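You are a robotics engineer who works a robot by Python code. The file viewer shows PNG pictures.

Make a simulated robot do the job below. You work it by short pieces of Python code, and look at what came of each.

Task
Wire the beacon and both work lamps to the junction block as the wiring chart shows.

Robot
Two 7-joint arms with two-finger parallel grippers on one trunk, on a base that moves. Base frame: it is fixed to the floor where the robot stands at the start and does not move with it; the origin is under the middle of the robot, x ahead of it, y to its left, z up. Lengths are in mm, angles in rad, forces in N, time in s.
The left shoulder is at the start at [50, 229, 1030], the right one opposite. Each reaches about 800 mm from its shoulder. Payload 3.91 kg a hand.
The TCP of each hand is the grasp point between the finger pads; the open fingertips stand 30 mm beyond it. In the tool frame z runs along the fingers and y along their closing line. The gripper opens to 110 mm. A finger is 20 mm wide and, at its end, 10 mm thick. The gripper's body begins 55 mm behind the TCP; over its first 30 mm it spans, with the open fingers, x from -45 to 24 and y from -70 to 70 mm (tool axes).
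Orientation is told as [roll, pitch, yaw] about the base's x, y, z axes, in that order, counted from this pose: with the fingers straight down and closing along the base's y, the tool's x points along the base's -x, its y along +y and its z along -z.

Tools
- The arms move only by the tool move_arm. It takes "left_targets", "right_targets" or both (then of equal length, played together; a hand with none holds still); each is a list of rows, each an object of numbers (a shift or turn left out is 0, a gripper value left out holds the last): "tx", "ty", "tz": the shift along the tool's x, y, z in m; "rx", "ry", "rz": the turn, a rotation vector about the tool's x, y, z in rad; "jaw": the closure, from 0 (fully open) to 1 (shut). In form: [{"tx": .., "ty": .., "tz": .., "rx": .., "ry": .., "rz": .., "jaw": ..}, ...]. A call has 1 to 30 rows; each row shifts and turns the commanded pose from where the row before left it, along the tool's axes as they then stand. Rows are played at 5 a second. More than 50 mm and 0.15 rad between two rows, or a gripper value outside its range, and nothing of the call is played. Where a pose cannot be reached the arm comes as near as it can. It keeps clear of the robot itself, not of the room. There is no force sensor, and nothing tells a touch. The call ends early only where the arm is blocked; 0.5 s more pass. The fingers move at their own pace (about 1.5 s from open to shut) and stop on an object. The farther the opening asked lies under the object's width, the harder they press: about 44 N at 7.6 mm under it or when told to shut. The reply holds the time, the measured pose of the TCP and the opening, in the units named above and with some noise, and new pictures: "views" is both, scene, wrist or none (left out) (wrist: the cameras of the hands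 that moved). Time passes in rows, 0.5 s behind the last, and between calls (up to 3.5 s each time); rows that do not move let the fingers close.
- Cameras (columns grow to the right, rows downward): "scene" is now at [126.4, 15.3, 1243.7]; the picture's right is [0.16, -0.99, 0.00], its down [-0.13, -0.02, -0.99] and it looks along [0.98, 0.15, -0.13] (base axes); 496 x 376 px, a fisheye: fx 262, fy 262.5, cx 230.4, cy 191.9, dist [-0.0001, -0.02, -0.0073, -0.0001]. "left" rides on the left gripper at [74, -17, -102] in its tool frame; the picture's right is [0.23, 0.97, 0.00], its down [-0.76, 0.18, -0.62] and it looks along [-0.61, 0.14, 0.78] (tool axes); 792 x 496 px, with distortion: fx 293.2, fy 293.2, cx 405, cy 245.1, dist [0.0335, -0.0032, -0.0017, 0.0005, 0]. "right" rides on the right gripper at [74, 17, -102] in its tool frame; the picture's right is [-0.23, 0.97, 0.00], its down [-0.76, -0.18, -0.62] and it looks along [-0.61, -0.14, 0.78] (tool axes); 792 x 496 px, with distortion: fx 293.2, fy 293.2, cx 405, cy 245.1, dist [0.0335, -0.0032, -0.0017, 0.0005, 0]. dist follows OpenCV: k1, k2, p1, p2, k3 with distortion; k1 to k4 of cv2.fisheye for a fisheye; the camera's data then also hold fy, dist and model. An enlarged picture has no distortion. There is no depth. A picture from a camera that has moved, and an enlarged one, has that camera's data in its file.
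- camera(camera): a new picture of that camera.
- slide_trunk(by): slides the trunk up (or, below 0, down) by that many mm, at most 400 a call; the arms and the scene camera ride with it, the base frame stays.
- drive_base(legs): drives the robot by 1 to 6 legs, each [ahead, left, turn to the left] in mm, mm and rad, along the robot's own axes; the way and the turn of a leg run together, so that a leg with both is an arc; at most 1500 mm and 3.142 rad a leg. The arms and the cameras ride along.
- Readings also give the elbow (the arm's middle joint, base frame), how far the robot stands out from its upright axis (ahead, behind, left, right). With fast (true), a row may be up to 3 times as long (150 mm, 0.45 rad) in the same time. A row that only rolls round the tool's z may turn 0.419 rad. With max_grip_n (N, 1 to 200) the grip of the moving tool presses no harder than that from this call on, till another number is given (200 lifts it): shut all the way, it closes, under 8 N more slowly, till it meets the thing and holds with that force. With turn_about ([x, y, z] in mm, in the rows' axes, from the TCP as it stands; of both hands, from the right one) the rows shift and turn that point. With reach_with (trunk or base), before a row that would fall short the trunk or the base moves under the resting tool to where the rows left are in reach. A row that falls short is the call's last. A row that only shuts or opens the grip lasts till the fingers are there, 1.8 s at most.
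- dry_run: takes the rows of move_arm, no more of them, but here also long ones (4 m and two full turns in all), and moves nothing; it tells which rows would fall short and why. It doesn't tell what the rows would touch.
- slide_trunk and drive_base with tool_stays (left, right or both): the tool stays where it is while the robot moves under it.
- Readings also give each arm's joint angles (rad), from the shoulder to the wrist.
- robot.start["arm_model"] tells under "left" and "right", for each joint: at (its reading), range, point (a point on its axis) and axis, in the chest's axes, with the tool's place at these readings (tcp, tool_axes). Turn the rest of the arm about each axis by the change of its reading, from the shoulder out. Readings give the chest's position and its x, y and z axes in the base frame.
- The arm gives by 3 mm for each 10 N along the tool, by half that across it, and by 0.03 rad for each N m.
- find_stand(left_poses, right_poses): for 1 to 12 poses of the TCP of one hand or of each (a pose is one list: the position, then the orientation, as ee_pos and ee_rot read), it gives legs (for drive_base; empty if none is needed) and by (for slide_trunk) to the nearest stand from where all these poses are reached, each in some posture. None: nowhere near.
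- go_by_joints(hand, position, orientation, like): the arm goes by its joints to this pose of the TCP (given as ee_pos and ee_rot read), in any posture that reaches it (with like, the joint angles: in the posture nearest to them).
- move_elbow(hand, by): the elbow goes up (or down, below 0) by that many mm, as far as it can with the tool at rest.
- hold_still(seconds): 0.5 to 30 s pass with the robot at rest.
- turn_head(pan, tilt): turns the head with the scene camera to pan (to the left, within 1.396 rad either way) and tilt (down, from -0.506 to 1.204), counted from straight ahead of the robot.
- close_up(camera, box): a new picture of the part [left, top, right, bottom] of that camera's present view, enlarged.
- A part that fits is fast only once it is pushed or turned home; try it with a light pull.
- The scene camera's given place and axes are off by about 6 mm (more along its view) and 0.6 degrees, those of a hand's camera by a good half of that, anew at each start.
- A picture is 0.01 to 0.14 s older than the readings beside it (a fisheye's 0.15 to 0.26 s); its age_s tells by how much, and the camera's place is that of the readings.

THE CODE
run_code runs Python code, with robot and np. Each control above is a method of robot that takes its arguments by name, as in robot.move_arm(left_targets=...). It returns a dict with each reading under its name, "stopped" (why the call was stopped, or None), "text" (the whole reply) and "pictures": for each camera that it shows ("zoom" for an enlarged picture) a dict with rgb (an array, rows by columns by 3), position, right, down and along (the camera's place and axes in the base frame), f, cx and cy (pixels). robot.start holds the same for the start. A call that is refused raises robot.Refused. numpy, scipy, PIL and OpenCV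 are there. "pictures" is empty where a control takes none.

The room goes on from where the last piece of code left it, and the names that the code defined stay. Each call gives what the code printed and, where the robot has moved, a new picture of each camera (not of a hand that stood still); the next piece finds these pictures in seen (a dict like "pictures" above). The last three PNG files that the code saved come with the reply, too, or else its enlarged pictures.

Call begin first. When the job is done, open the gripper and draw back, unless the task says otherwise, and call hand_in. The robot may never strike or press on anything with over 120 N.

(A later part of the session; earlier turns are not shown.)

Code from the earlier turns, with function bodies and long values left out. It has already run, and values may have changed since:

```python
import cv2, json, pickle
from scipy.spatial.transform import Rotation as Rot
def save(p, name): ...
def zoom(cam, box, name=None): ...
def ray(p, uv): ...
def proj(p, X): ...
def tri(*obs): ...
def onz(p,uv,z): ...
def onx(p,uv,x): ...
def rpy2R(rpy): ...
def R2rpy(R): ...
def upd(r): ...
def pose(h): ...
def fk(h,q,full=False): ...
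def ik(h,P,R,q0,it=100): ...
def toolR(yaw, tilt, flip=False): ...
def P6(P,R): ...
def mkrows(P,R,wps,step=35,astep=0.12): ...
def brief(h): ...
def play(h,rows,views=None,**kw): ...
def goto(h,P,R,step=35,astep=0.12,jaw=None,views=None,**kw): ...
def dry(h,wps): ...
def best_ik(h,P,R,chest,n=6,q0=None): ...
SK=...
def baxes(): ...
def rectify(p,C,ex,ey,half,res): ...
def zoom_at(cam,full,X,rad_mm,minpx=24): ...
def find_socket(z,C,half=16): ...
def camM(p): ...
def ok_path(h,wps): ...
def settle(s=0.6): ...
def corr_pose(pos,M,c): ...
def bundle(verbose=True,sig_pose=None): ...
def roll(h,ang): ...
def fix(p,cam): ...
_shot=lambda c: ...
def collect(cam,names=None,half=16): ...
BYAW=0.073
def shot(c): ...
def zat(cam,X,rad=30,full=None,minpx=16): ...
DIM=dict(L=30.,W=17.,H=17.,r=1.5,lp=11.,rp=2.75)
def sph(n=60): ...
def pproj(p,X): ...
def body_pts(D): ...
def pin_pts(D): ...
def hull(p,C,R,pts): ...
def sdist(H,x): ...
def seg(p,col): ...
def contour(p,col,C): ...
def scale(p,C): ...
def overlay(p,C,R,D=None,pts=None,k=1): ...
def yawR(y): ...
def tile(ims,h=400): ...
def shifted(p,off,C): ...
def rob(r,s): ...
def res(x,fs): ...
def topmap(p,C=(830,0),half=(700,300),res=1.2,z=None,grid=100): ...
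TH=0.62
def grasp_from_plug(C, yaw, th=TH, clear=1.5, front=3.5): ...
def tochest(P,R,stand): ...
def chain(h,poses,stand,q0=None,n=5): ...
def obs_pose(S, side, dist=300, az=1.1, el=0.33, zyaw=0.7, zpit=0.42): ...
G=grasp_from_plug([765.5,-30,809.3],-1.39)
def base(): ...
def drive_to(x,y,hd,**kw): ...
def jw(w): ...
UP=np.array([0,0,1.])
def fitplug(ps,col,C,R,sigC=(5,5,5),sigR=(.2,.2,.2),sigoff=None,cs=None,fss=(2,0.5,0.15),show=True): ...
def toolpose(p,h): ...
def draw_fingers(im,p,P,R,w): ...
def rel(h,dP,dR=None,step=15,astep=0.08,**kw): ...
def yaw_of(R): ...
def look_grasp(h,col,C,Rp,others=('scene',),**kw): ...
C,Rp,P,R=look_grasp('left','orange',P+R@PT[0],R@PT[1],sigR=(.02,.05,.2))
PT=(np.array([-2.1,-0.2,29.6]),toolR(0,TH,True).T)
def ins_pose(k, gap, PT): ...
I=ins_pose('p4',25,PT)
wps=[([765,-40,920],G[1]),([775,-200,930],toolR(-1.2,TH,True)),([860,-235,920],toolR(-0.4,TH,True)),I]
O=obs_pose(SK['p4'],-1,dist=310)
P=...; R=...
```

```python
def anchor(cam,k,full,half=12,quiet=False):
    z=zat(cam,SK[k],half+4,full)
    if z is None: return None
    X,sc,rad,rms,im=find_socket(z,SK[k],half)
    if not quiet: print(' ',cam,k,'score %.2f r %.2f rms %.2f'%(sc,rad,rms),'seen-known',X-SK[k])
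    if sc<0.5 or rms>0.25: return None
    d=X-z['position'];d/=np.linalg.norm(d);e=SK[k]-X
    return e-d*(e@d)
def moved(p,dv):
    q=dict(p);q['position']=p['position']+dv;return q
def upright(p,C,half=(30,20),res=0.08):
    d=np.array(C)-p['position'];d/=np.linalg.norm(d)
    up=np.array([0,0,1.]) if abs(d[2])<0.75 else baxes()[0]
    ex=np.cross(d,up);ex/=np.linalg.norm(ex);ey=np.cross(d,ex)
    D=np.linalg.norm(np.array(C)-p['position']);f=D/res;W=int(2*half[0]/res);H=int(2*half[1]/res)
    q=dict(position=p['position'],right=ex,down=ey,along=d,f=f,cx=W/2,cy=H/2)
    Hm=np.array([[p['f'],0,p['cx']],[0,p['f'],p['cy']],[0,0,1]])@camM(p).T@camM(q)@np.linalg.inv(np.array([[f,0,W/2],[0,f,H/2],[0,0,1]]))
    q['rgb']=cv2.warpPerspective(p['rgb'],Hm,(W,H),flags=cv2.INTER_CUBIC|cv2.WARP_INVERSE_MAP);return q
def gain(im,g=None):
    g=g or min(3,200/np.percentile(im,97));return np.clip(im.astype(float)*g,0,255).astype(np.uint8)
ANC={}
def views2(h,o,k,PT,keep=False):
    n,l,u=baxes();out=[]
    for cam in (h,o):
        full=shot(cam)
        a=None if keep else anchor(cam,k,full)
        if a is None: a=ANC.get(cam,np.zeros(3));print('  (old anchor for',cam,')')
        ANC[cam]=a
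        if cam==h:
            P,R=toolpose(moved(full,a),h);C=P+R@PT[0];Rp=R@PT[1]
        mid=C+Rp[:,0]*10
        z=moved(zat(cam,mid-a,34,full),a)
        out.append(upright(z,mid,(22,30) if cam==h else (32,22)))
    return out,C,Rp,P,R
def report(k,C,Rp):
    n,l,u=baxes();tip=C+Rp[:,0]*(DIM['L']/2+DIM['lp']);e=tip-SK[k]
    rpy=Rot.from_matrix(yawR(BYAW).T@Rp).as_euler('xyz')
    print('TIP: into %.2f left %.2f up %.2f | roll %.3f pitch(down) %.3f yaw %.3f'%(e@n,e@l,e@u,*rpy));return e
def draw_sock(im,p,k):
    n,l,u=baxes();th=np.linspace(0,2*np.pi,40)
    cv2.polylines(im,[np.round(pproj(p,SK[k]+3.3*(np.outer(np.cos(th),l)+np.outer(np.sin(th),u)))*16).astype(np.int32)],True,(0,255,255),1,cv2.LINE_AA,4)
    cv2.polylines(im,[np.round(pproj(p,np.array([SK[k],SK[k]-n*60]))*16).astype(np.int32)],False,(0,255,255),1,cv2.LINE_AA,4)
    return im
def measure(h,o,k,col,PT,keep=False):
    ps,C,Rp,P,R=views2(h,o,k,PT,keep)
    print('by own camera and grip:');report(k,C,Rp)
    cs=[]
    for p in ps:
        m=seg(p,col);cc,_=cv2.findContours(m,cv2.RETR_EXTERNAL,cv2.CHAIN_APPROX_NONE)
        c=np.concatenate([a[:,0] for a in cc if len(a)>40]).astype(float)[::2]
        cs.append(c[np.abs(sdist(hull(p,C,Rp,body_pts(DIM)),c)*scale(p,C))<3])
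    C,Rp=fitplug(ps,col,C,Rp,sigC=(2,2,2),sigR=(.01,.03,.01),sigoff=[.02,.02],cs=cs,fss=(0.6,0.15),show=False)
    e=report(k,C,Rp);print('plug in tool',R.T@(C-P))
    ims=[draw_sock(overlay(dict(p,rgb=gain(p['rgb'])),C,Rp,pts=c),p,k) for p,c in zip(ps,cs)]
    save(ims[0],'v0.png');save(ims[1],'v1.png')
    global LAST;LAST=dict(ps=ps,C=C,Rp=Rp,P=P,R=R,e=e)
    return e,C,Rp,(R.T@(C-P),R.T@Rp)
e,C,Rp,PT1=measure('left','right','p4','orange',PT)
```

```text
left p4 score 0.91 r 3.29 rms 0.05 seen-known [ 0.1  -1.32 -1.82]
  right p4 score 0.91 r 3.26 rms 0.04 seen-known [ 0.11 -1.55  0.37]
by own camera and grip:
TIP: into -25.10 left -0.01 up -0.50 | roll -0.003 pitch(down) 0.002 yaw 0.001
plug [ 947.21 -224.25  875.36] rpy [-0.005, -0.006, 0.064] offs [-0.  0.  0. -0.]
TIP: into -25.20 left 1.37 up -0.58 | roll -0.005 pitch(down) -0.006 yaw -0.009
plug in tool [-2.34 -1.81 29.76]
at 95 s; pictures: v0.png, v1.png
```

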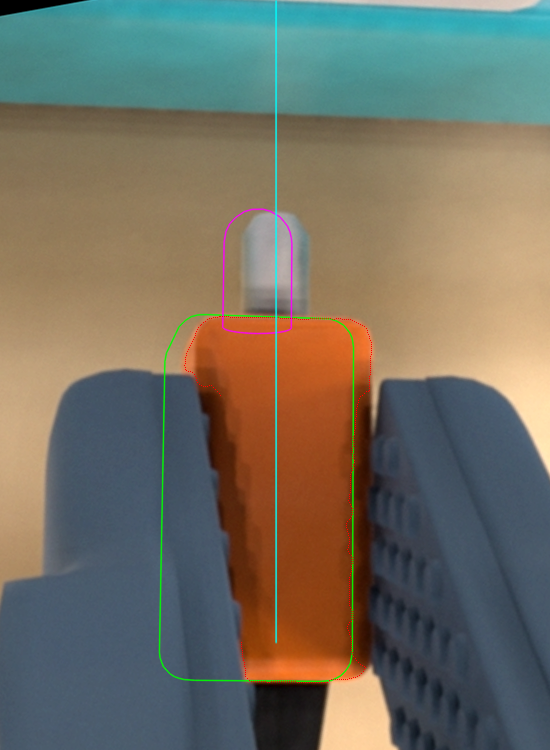

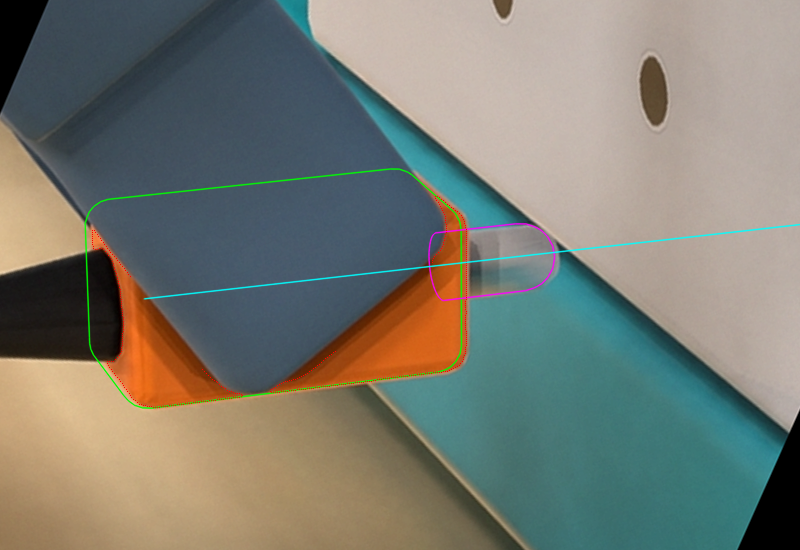

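```python
def seg(p,col):
    im=cv2.GaussianBlur(p['rgb'],(0,0),1.0).astype(float)+1;r,g,b=im[...,0],im[...,1],im[...,2]
    if col=='white': m=(b/r>0.76)&(b/r<1.12)&(im.mean(2)>60)
    elif col=='orange': m=(g/r<0.62)&(b/r<0.45)&(r>30)
    else: m=(b/r>1.95)&(b/g>1.5)&(b>35)
    return cv2.morphologyEx(m.astype(np.uint8),cv2.MORPH_OPEN,np.ones((3,3),np.uint8))
def finger_mask(p,P,R,w=13.5,grow=0.3):
    m=np.zeros(p['rgb'].shape[:2],np.uint8)
    for s in(-1,1):
        pts=np.array([[x,s*y,z] for x in(-10-grow,10+grow) for y in(w/2+0.4,w/2+11) for z in(-20,29+grow)])
        if s*((p['position']-P)@R[:,1])>w/2:
            cv2.fillConvexPoly(m,np.round(hull(p,P,R,pts)).astype(np.int32),1)
    return m
def measure(h,o,k,col,PT,keep=False,fit=True):
    ps,C,Rp,P,R=views2(h,o,k,PT,keep)
    print('by own camera and grip:');e=report(k,C,Rp)
    cs=[]
    for p in ps:
        m=seg(p,col);cc,_=cv2.findContours(m,cv2.RETR_EXTERNAL,cv2.CHAIN_APPROX_NONE)
        c=np.concatenate([a[:,0] for a in cc if len(a)>40]).astype(float)[::2]
        fm=cv2.dilate(finger_mask(p,P,R),np.ones((13,13),np.uint8))
        c=c[fm[c[:,1].astype(int),c[:,0].astype(int)]==0]
        cs.append(c[np.abs(sdist(hull(p,C,Rp,body_pts(DIM)),c)*scale(p,C))<1.5])
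    if fit:
        C,Rp=fitplug(ps,col,C,Rp,sigC=(1,0.3,1),sigR=(.01,.03,.005),sigoff=[.02,.02],cs=cs,fss=(0.4,0.15),show=False)
        e=report(k,C,Rp);print('plug in tool',R.T@(C-P))
    ims=[draw_sock(overlay(dict(p,rgb=gain(p['rgb'])),C,Rp,pts=c),p,k) for p,c in zip(ps,cs)]
    save(ims[0],'v0.png');save(ims[1],'v1.png')
    global LAST;LAST=dict(ps=ps,C=C,Rp=Rp,P=P,R=R,e=e)
    return e,C,Rp,(R.T@(C-P),R.T@Rp)
def nudge(h,into=0,left=0,up=0,step=4,dR=None,wait=0.6):
    n,l,u=baxes();r=rel(h,n*into+l*left+u*up,dR,step=step)
    if wait: settle(wait)
    return r
r=nudge('left',21,0,0.5);brief('left')
e,C,Rp,PT1=measure('left','right','p4','orange',PT)
```

```text
left pos [953.5, -226.2, 901.4] rot [0.003, 0.619, -3.064] w 12.7 q [1.246, 0.127, -1.304, 1.234, -2.489, 1.354, 1.082] elb [661.2, 1.6, 1037.1] stop None
  left p4 score 0.91 r 3.24 rms 0.06 seen-known [ 0.04 -0.59  0.88]
  right p4 score 0.92 r 3.26 rms 0.04 seen-known [ 0.12 -1.65  0.37]
by own camera and grip:
TIP: into -3.72 left -0.98 up 1.44 | roll -0.004 pitch(down) 0.002 yaw 0.001
plug [ 968.9  -225.18  876.64] rpy [-0.009, 0.001, 0.072] offs [-0.    0.01  0.01 -0.  ]
TIP: into -3.64 left -0.96 up 0.54 | roll -0.009 pitch(down) 0.001 yaw -0.001
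plug in tool [-2.57 -0.29 30.4 ]
at 97 s; pictures: scene, left, v0.png, v1.png
```

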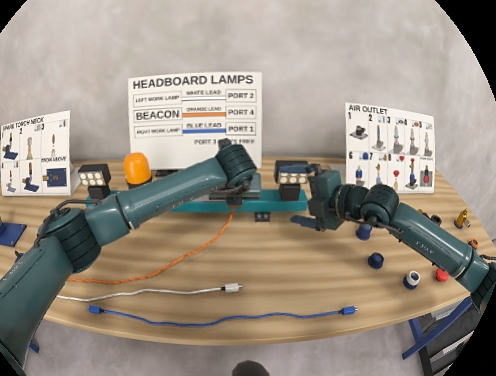

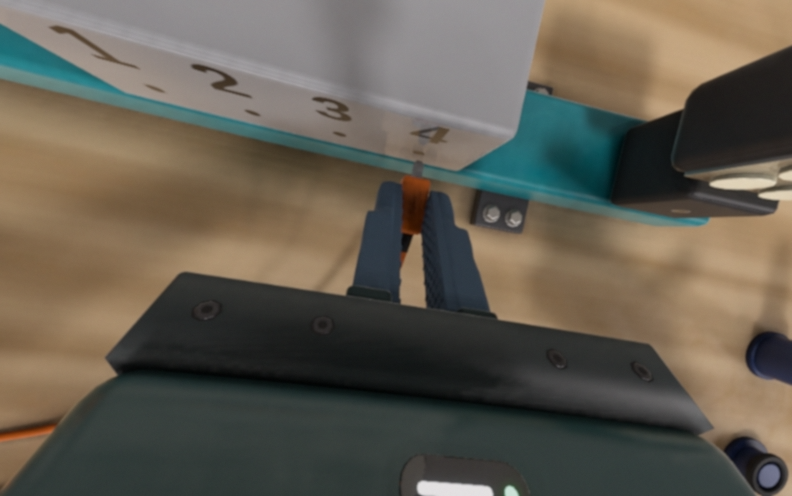

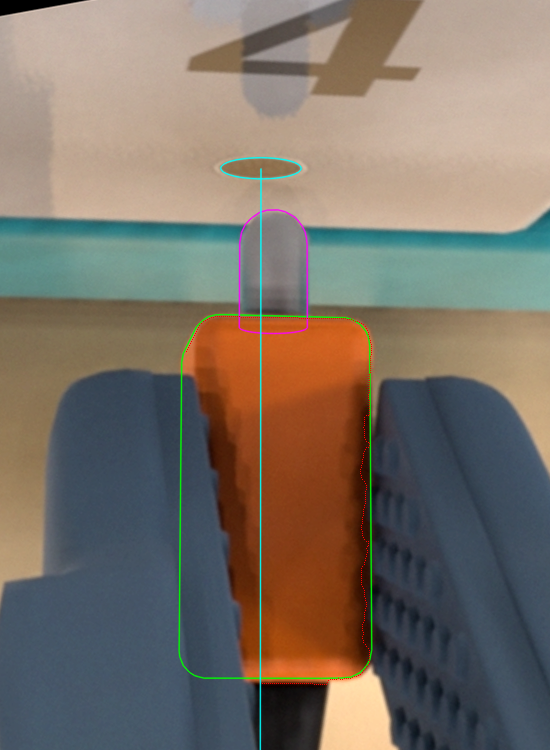

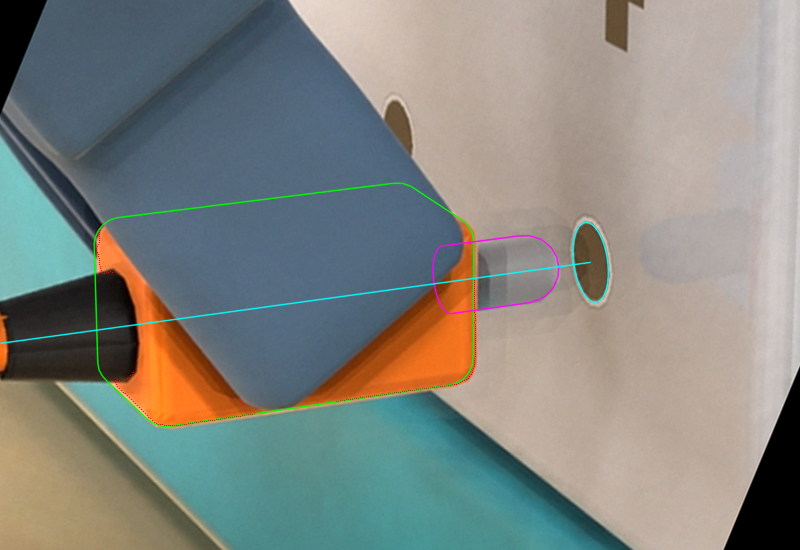

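```python
PT=(np.array([-2.45,-0.28,30.1]),PT[1])
r=nudge('left',2.4,0.96,-0.5);brief('left')
e,C,Rp,PT1=measure('left','right','p4','orange',PT)
```

```text
left pos [956.4, -224.7, 902.3] rot [0.003, 0.619, -3.064] w 12.7 q [1.248, 0.127, -1.304, 1.223, -2.485, 1.347, 1.075] elb [661.2, 1.6, 1037.1] stop None
  left p4 score 0.79 r 3.11 rms 0.06 seen-known [-0.01  0.08  5.6 ]
  right p4 score 0.73 r 3.24 rms 0.32 seen-known [ 0.12 -1.64  0.38]
  (old anchor for right )
by own camera and grip:
TIP: into -0.70 left 0.42 up -0.90 | roll -0.004 pitch(down) -0.000 yaw 0.001
plug [ 971.63 -223.36  876.16] rpy [-0.008, 0.002, 0.071] offs [-0.    0.01  0.01 -0.  ]
TIP: into -0.78 left 0.64 up 0.03 | roll -0.008 pitch(down) 0.002 yaw -0.002
plug in tool [-1.95 -0.58 29.27]
at 98 s; pictures: scene, v0.png, v1.png
```

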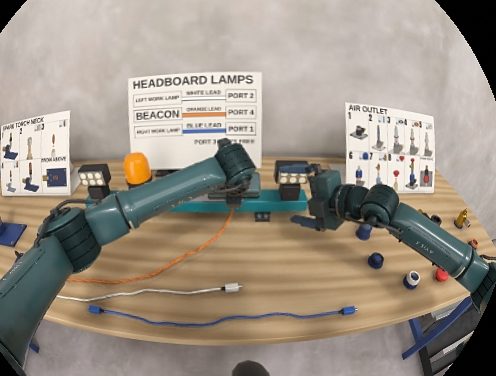

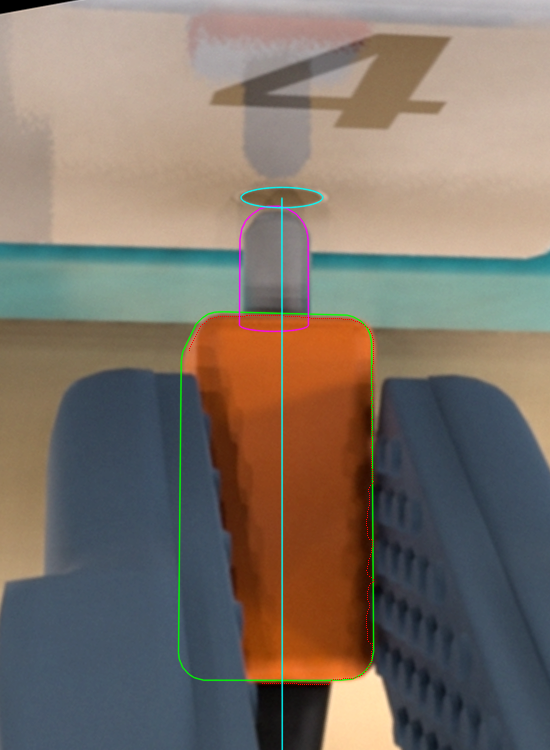

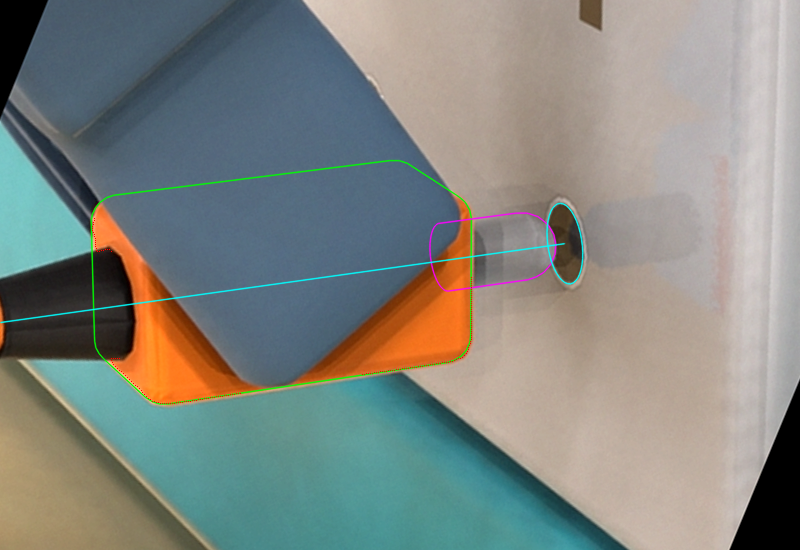

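```python
def side(o,k,col,C,Rp,name='v1.png',ref=None):
    # observer only: fit depth, height and pitch of the plug, given its side place
    full=shot(o);a=ANC[o]
    if ref:
        a2=anchor(o,ref,full)
        if a2 is not None: print('  ref anchor',a2,'old',a)
    mid=SK[k]-baxes()[0]*14
    p=upright(moved(zat(o,mid-a,36,full),a),mid,(32,22))
    m=seg(p,col);cc,_=cv2.findContours(m,cv2.RETR_EXTERNAL,cv2.CHAIN_APPROX_NONE)
    c=np.concatenate([a[:,0] for a in cc if len(a)>40]).astype(float)[::2]
    best=None
    for d in np.arange(-8,4.1,0.5):
        C1=C+Rp[:,0]*d;s=np.abs(sdist(hull(p,C1,Rp,body_pts(DIM)),c)*scale(p,C1));sc=np.exp(-(s/0.4)**2).sum()
        if best is None or sc>best[0]: best=(sc,C1,s)
    C1=best[1];c=c[best[2]<1.5]
    C,Rp=fitplug([p],col,C1,Rp,sigC=(2,0.02,2),sigR=(.003,.03,.003),sigoff=[.01],cs=[c],fss=(0.4,0.12),show=False)
    e=report(k,C,Rp);print('gap body-face %.2f'%(DIM['lp']-e@baxes()[0]))
    im=dict(p,rgb=gain(p['rgb']))
    save(np.vstack([draw_sock(overlay(im,C,Rp,pts=c),p,k)[60:-60],im['rgb'][60:-60]]),name)
    return C,Rp
n_,l_,u_=baxes()
r=nudge('left',6,-0.4,0,step=1.5);brief('left')
C,Rp=side('right','p4','orange',SK['p4']-n_*(23.7-5.2),Rp)
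```

```text
left pos [960.4, -224.2, 901.5] rot [0.001, 0.613, -3.066] w 12.7 q [1.253, 0.115, -1.302, 1.194, -2.478, 1.339, 1.059] elb [661.8, -1.2, 1037.0] stop None
plug [ 975.23 -223.79  876.37] rpy [-0.008, 0.006, 0.071] offs [-0. -0.]
TIP: into 2.78 left -0.04 up 0.13 | roll -0.008 pitch(down) 0.006 yaw -0.002
gap body-face 6.92
at 100 s; pictures: scene, left, v1.png
```

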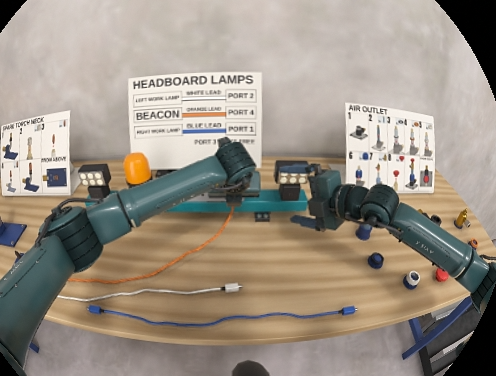

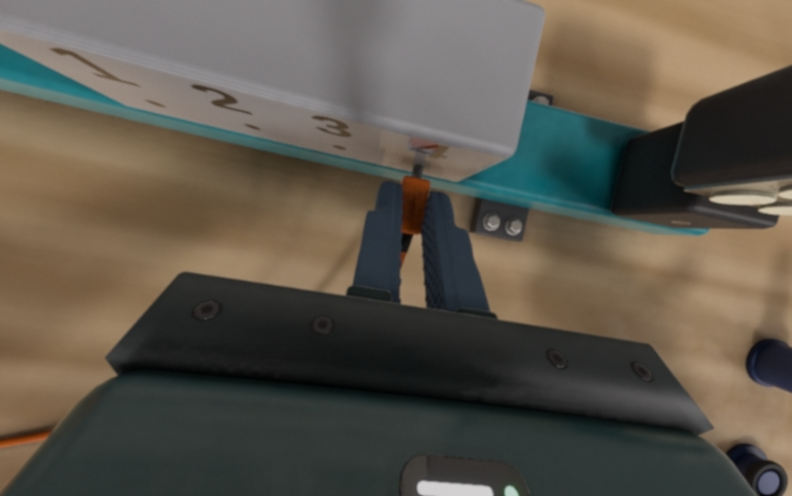

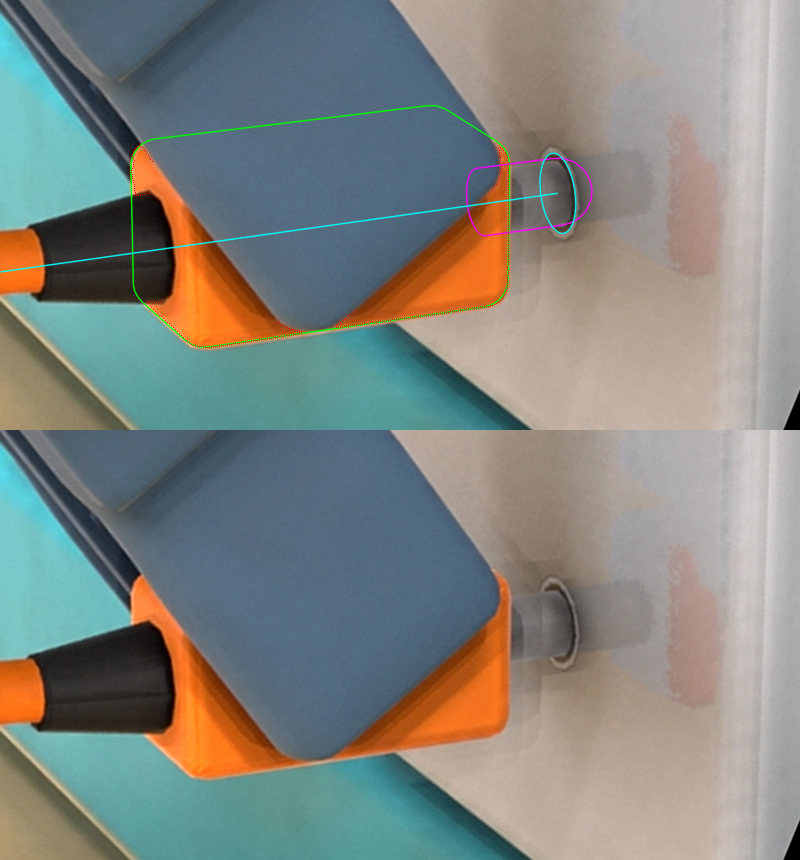

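```python
r=nudge('left',5,0,0,step=1.5);brief('left')
C,Rp=side('right','p4','orange',SK['p4']-n_*(23.7-7),Rp)
```

```text
left pos [962.9, -226.2, 901.8] rot [0.002, 0.61, -3.064] w 12.7 q [1.257, 0.105, -1.299, 1.168, -2.468, 1.335, 1.047] elb [661.0, -2.5, 1040.3] stop None
plug [ 977.55 -223.62  876.85] rpy [-0.008, 0.015, 0.071] offs [-0. -0.]
TIP: into 5.09 left -0.05 up 0.41 | roll -0.008 pitch(down) 0.015 yaw -0.002
gap body-face 4.61
at 102 s; pictures: scene, v1.png
```

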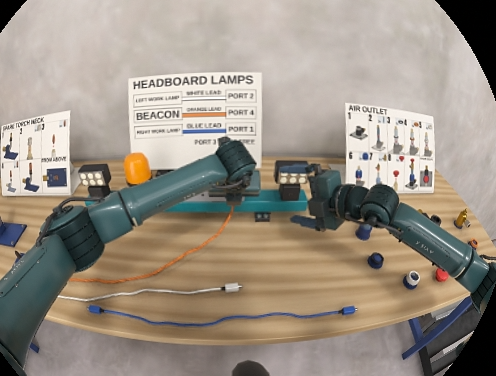

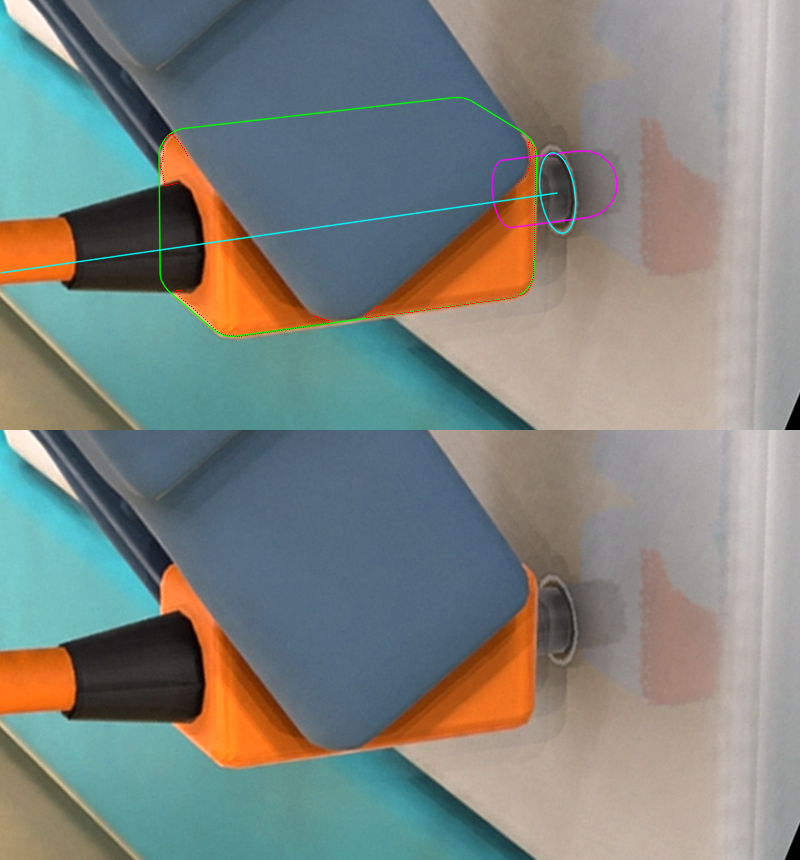

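```python
r=nudge('left',4,0,-1.2,step=1.5);brief('left')
C,Rp=side('right','p4','orange',SK['p4']-n_*(23.7-9),Rp)
def slip(h,col,PT):
    full=shot(h);P,R=toolpose(full,h);C=P+R@PT[0];Rp=R@PT[1]
    p=upright(zat(h,C+Rp[:,0]*5,32,full),C+Rp[:,0]*5,(22,28))
    save(overlay(dict(p,rgb=gain(p['rgb'])),C,Rp),'v0.png')
slip('left','orange',PT)
```

```text
left pos [966.5, -224.3, 902.4] rot [0.004, 0.614, -3.068] w 12.7 q [1.258, 0.101, -1.299, 1.152, -2.47, 1.319, 1.038] elb [660.8, -4.9, 1039.8] stop None
plug [ 981.62 -223.33  876.63] rpy [-0.008, 0.013, 0.071] offs [-0. -0.]
TIP: into 9.18 left -0.05 up 0.23 | roll -0.008 pitch(down) 0.013 yaw -0.002
gap body-face 0.52
at 103 s; pictures: scene, left, v1.png, v0.png
```

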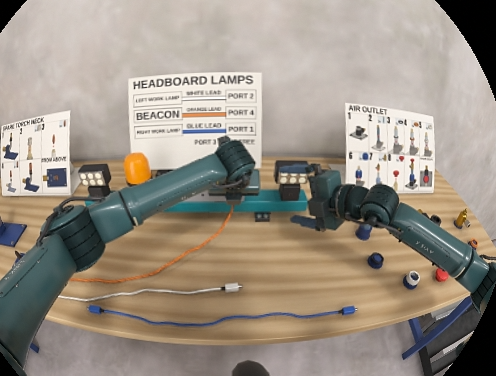

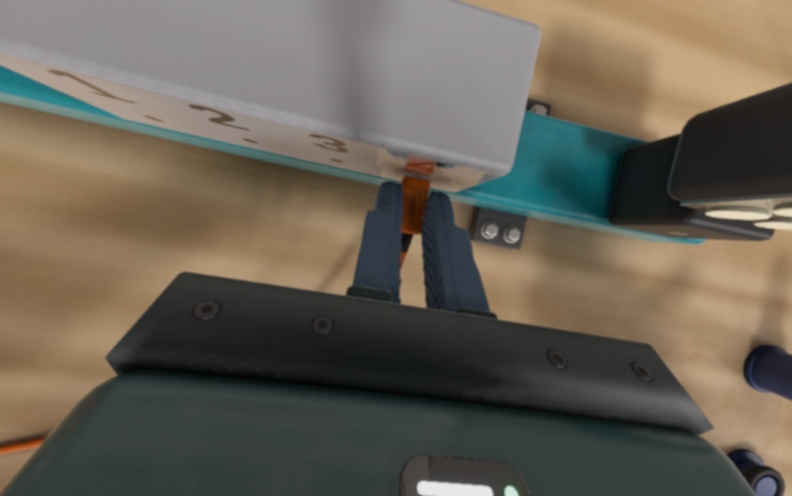

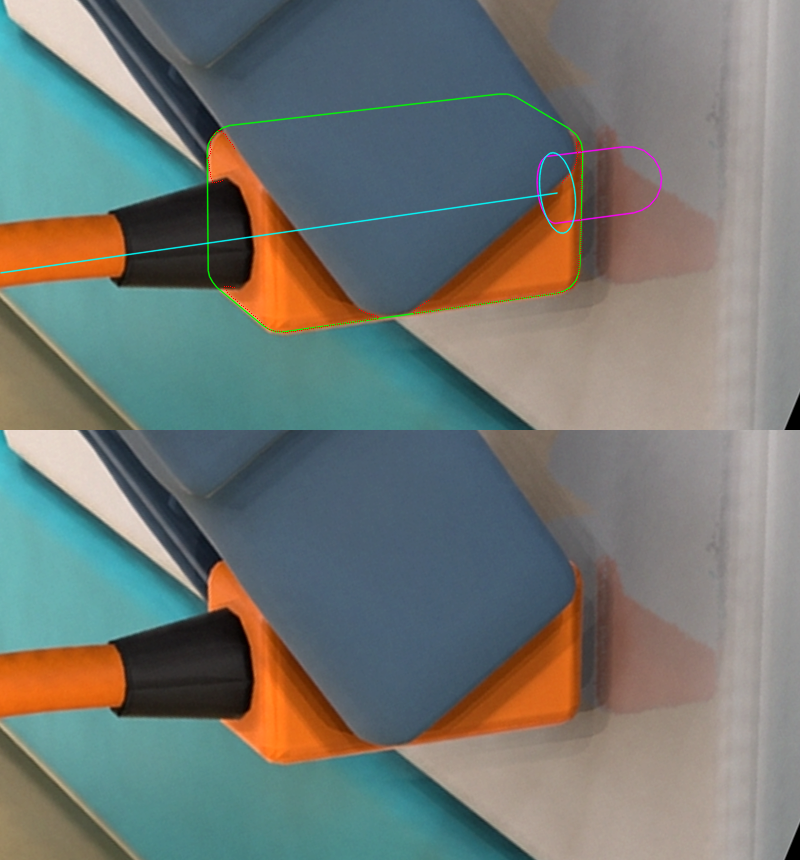

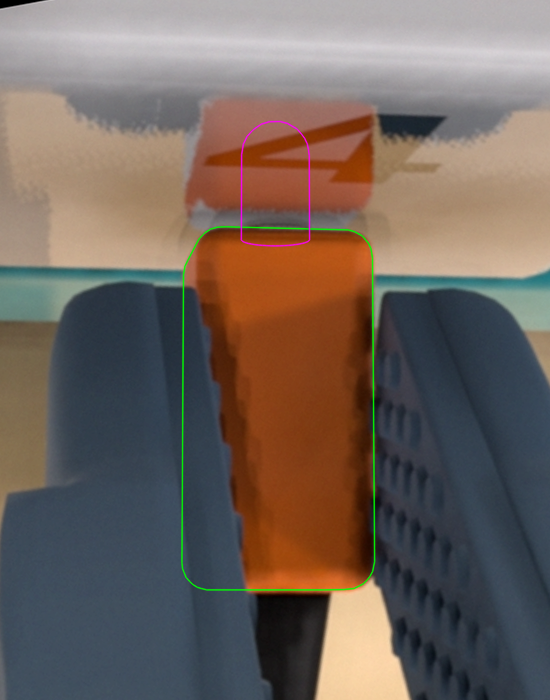

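```python
r=nudge('left',3,0,-0.4,step=1.5);brief('left')
C,Rp=side('right','p4','orange',SK['p4']-n_*(23.7-9.7),Rp)
slip('left','orange',PT)
```

```text
left pos [967.5, -225.0, 902.3] rot [0.001, 0.609, -3.065] w 12.7 q [1.262, 0.094, -1.299, 1.136, -2.466, 1.321, 1.033] elb [661.0, -8.7, 1041.2] stop None
plug [ 983.19 -223.21  876.22] rpy [-0.008, 0.011, 0.071] offs [ 0. -0.]
TIP: into 10.76 left -0.05 up -0.14 | roll -0.008 pitch(down) 0.011 yaw -0.002
gap body-face -1.06
at 105 s; pictures: scene, v1.png, v0.png
```

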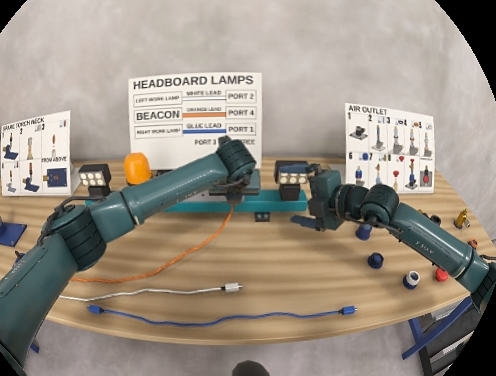

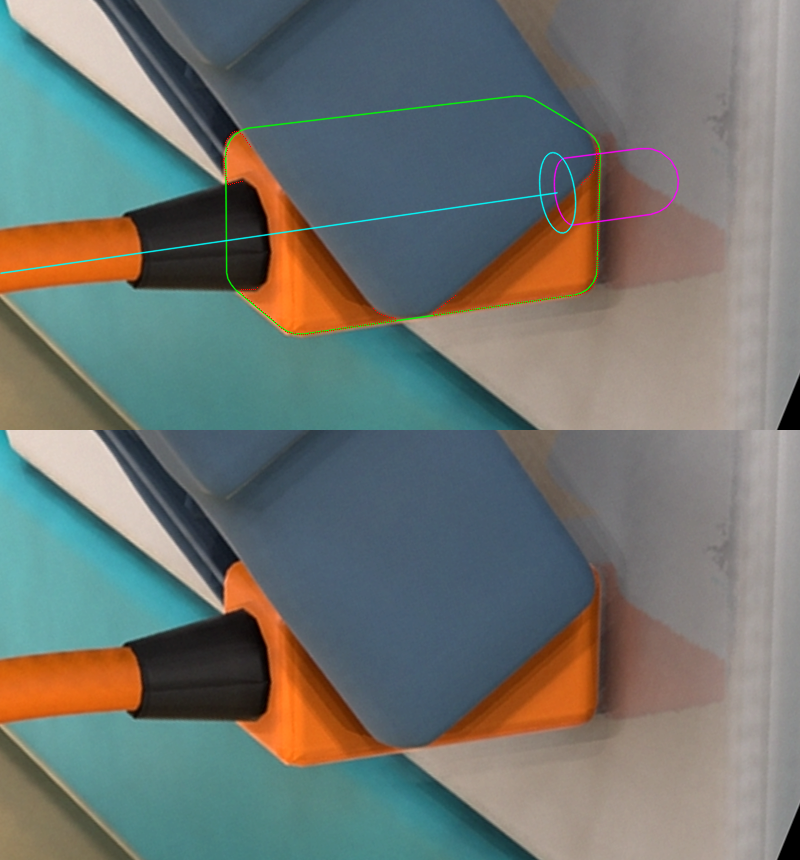

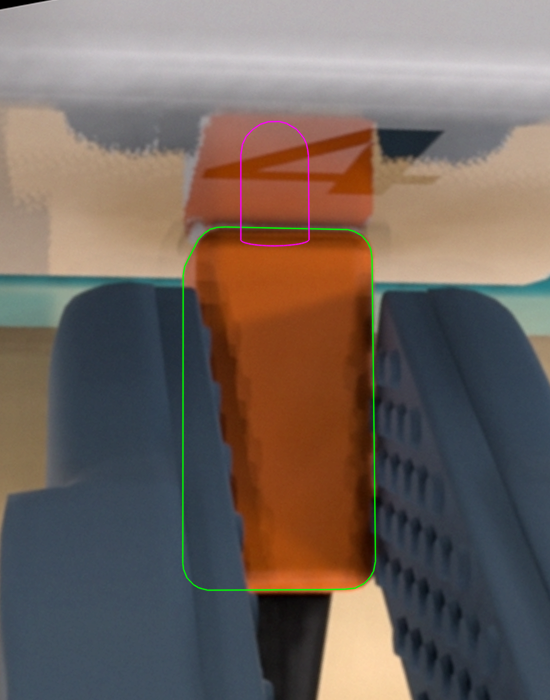

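```python
def depth_own(h,k,ref,PT):
    full=shot(h);a=anchor(h,ref,full,half=14,quiet=True)
    if a is None: print('no ref');return
    P,R=toolpose(moved(full,a),h);C=P+R@PT[0];Rp=R@PT[1]
    # slide the camera along its ray to the reference until the pin is at socket height
    d=SK[ref]-(full['position']+a);d/=np.linalg.norm(d)
    base_=C+Rp[:,0]*14;C=C+d*(SK[k][2]-base_[2])/d[2]
    return report(k,C,Rp)
depth_own('left','p4','p3',PT)
r=nudge('left',-7,0,1.6,step=2);brief('left');depth_own('left','p4','p3',PT)
r=nudge('left',-2,0,0.3,step=2);brief('left');depth_own('left','p4','p3',PT)
C,Rp=side('right','p4','orange',SK['p4']-n_*(23.7-9.7),Rp)
slip('left','orange',PT)
```

```text
TIP: into 10.09 left -0.19 up -0.11 | roll -0.001 pitch(down) 0.012 yaw 0.003
left pos [967.2, -224.8, 902.0] rot [0.003, 0.621, -3.064] w 12.7 q [1.257, 0.103, -1.3, 1.159, -2.477, 1.319, 1.044] elb [660.3, -2.6, 1039.6] stop None
TIP: into 10.09 left -0.18 up -0.02 | roll -0.004 pitch(down) 0.002 yaw 0.001
left pos [967.1, -224.8, 901.8] rot [0.004, 0.625, -3.065] w 12.7 q [1.255, 0.108, -1.302, 1.168, -2.484, 1.318, 1.051] elb [659.4, -2.4, 1038.2] stop None
TIP: into 10.08 left -0.19 up 0.03 | roll -0.004 pitch(down) -0.003 yaw 0.001
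plug [ 981.72 -223.32  876.28] rpy [-0.008, -0.0, 0.071] offs [-0. -0.]
TIP: into 9.28 left -0.04 up 0.20 | roll -0.008 pitch(down) -0.000 yaw -0.002
gap body-face 0.42
at 107 s; pictures: scene, v1.png, v0.png
```

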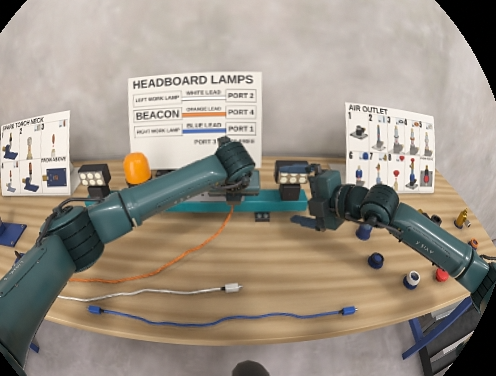

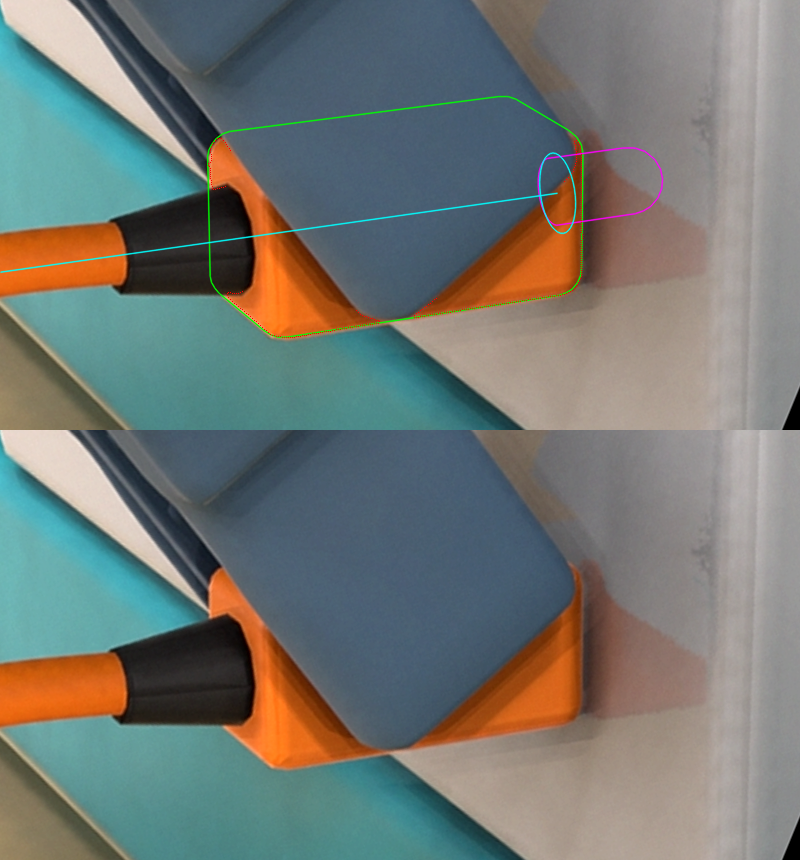

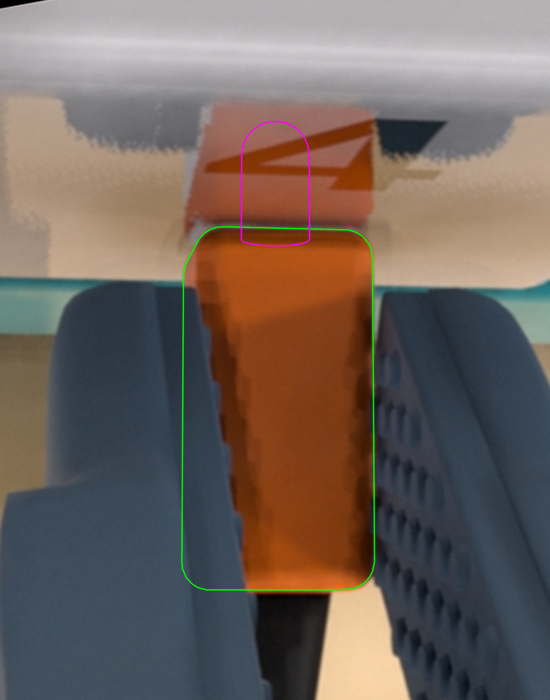

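```python
r=nudge('left',1.5,0,-0.2,step=2,wait=0)
r=play('left',[dict(jaw=jw(26)),{}]);brief('left')
r=nudge('left',-25,0,35,step=8,wait=0)
r=nudge('left',-60,20,60,step=25);brief('left')
def inspect(cam,k,col,name='v1.png',ref=None):
    full=shot(cam);n,l,u=baxes();a=None
    if ref: a=anchor(cam,ref,full)
    if a is None: a=np.zeros(3)
    mid=SK[k]-n*14
    p=upright(moved(zat(cam,mid-a,40,full),a),mid,(32,22));save(gain(p['rgb']),name);return p
p=inspect('right','p4','orange')
save(topmap(shot('scene')),'v0.png')
```

```text
left pos [966.6, -224.4, 900.6] rot [0.004, 0.624, -3.065] w 25.6 q [1.255, 0.108, -1.302, 1.169, -2.482, 1.319, 1.051] elb [662.6, -2.2, 1038.5] stop None
left pos [880.4, -209.7, 996.1] rot [0.004, 0.624, -3.065] w 25.6 q [1.337, 0.274, -1.216, 1.658, -2.382, 1.667, 1.192] elb [658.5, 48.8, 1064.5] stop None
at 112 s; pictures: scene, left, v1.png, v0.png
```

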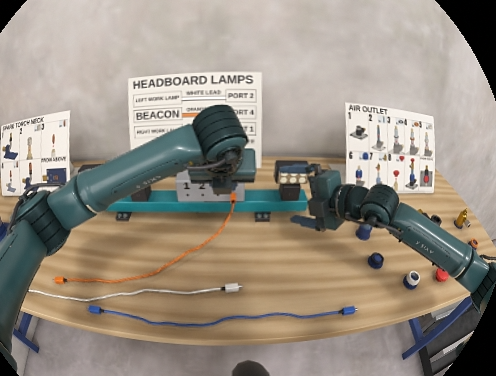

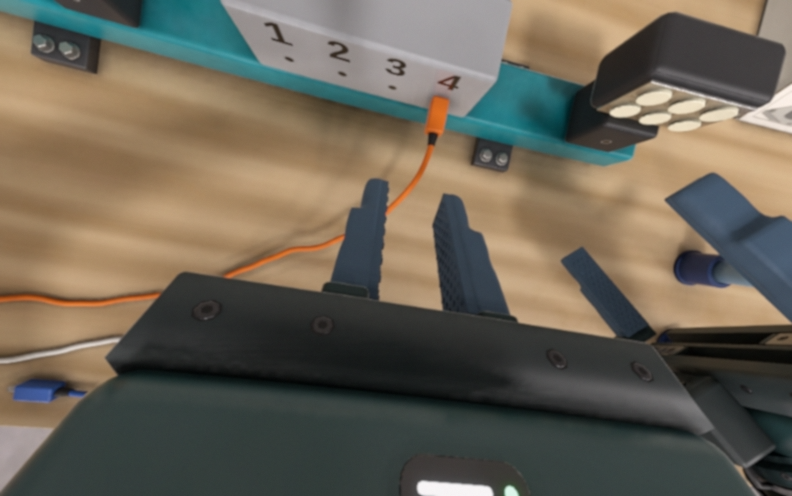

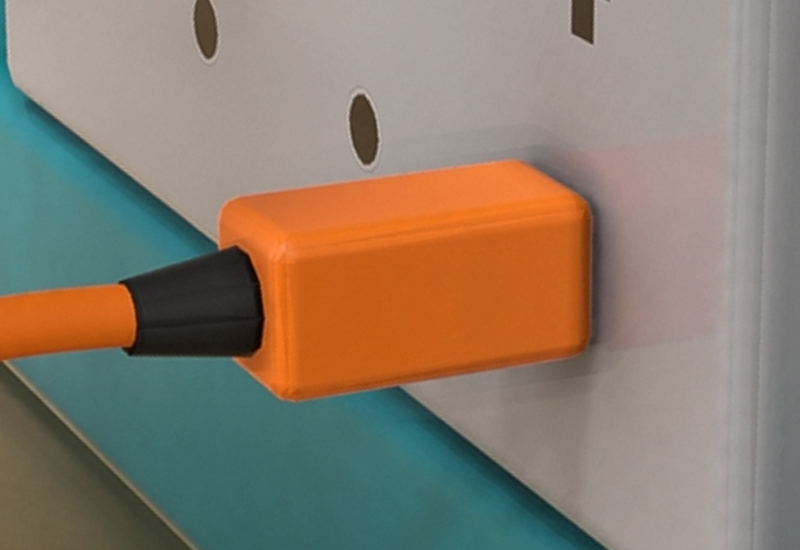

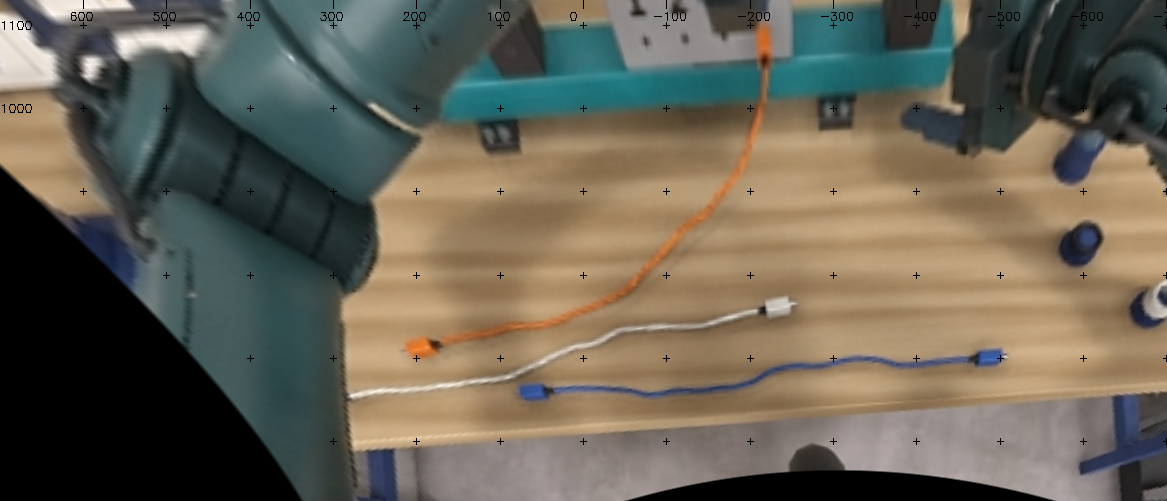

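```python
G=grasp_from_plug([712,195,809.3],1.75);I=ins_pose('beacon',0,PT);O=obs_pose(SK['beacon'],1,dist=310)
print(G[0],I[0],O[0])
qR=[1.384, 1.145, -1.028, 2.096, -1.859, 1.559, 0.812];qL=[1.461, 1.068, -1.115, 2.094, -1.791, 1.492, 0.693]
for stand in [(315,0,0.073,1130),(315,70,0.073,1130),(315,130,0.073,1130)]:
    print(stand);chain('right',[G,I],stand,qR);chain('left',[O],stand,qL)
```

```text
[714.69 180.17 834.03] [938.05  33.57 902.31] [863.   169.04 950.77]
(315, 0, 0.073, 1130)
   [ 1.16  0.12 -1.51  1.46 -1.73  0.96 -0.42] err 0.000 margin 0.52 elbow z 1008
   [ 1.45  0.18 -1.63  1.26 -2.24  1.2   1.23] err 0.000 margin 0.58 elbow z 1092
   [ 0.86  0.87 -1.    1.89 -2.27  0.56  1.88] err 0.000 margin 0.59 elbow z 1001
(315, 70, 0.073, 1130)
   [ 1.13  0.34 -1.47  1.66 -1.73  0.98 -0.46] err 0.000 margin 0.74 elbow z 1003
   [ 1.39  0.39 -1.54  1.43 -2.29  1.22  1.16] err 0.000 margin 0.57 elbow z 1078
   [ 0.81  0.65 -0.94  1.89 -2.49  0.73  1.98] err 0.000 margin 0.37 elbow z 962
(315, 130, 0.073, 1130)
   [ 1.09  0.52 -1.43  1.78 -1.7   1.   -0.53] err 0.000 margin 0.73 elbow z 1003
   [ 1.33  0.56 -1.45  1.53 -2.31  1.22  1.06] err 0.000 margin 0.55 elbow z 1067
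   [ 0.81  0.47 -0.97  1.85 -2.65  0.83  2.05] err 0.000 margin 0.22 elbow z 944
at 112 s; pictures: none, as the robot has not moved
```

```python
def path(h,wps,step=30,astep=0.12,jaw=None):
    if not ok_path(h,wps): raise RuntimeError('unreachable')
    P,R=pose(h);rows=mkrows(P,R,wps,step,astep)
    if jaw is not None: rows[0]['jaw']=jaw
    r=play(h,rows);brief(h)
    if r['stopped']: raise RuntimeError('stopped')
    return r
def park(h,jaw=None):
    b=base();s=1 if h=='left' else -1
    P=np.r_[b[:2],0]+yawR(b[2])@[450,s*235,1075];R=toolR(b[2]-s*0.2,0.55,True)
    P0_,R0_=pose(h);wps=[]
    if P0_[2]<1020: wps.append((P0_+[-30,0,70],R0_))
    return path(h,wps+[(P,R)],jaw=jaw)
r=park('left',jaw=0.0);r=park('right')
r=drive_to(315,60,0.073)
save(topmap(shot('scene')),'v0.png')
```

```text
left pos [766.0, -4.3, 1076.0] rot [0.001, 0.547, 3.013] w 109.8 q [1.41, 1.059, -0.988, 2.159, -1.805, 1.62, 0.815] elb [514.8, 236.1, 1115.1] stop None
right pos [800.3, -471.8, 1073.6] rot [-0.006, 0.553, -2.881] w 110.0 q [1.456, 1.077, -1.042, 2.162, -1.798, 1.588, 0.831] elb [579.0, -746.4, 1119.6] stop None
base [314.5   61.     0.07] [315.5, 62.2, 0.079] stop None
at 121 s; pictures: scene, right, left, v0.png
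```

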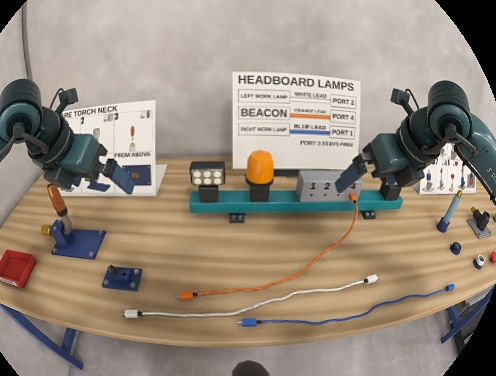

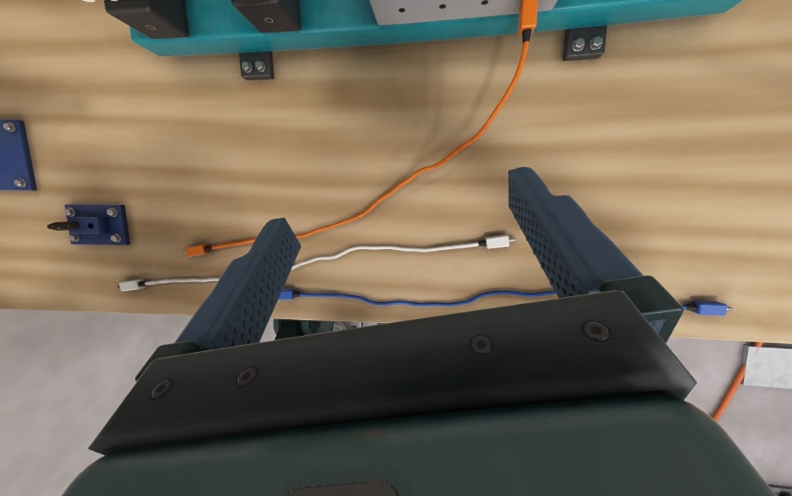

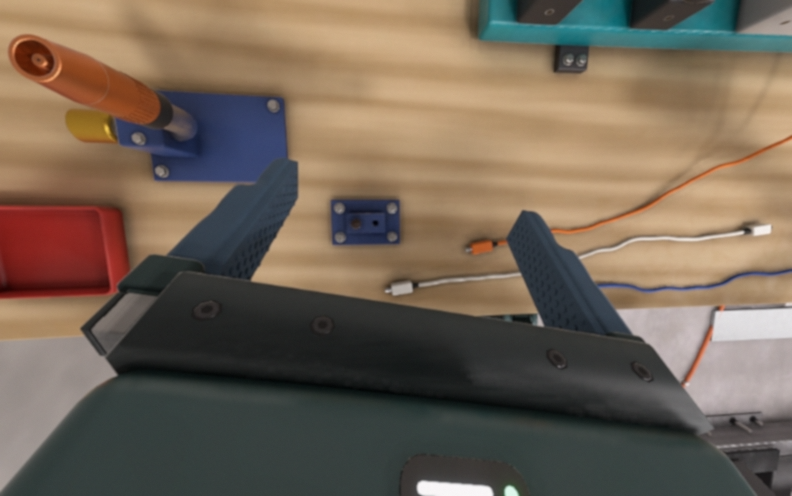

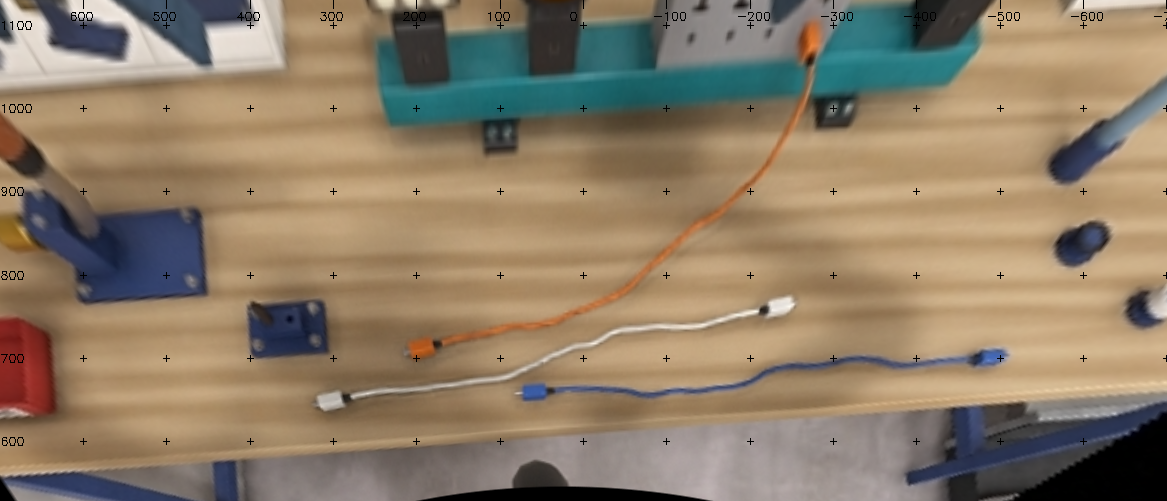

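```python
F={c:shot(c) for c in ['left','right','scene']}
print('torch top',tri((F['scene'],(52,186)),(F['left'],(34,58))))
print('peg top',tri((F['scene'],(110,266)),(F['left'],(355,223)),(F['right'],(50,226))))
C=onz(F['right'],(196,250),809.3)
ps=[zat(c,C,28,F[c]) for c in F]
C,Rp=fitplug(ps,'orange',C,yawR(1.75),sigoff=[1,1,2])
G=grasp_from_plug(C,yaw_of(Rp));print(G[0])
```

```text
torch top (array([824.1 , 529.  , 997.23]), [0.48, 0.48])
peg top (array([734.52, 364.02, 850.42]), [4.1, 3.56, 0.95])
plug [710.78 188.65 810.39] rpy [-0.017, 0.002, 1.827] offs [ 0.38 -0.72  0.54 -0.07 -3.06  1.91]
[714.6  174.07 835.11]
at 121 s; pictures: v0.png, v1.png, v2.png
```

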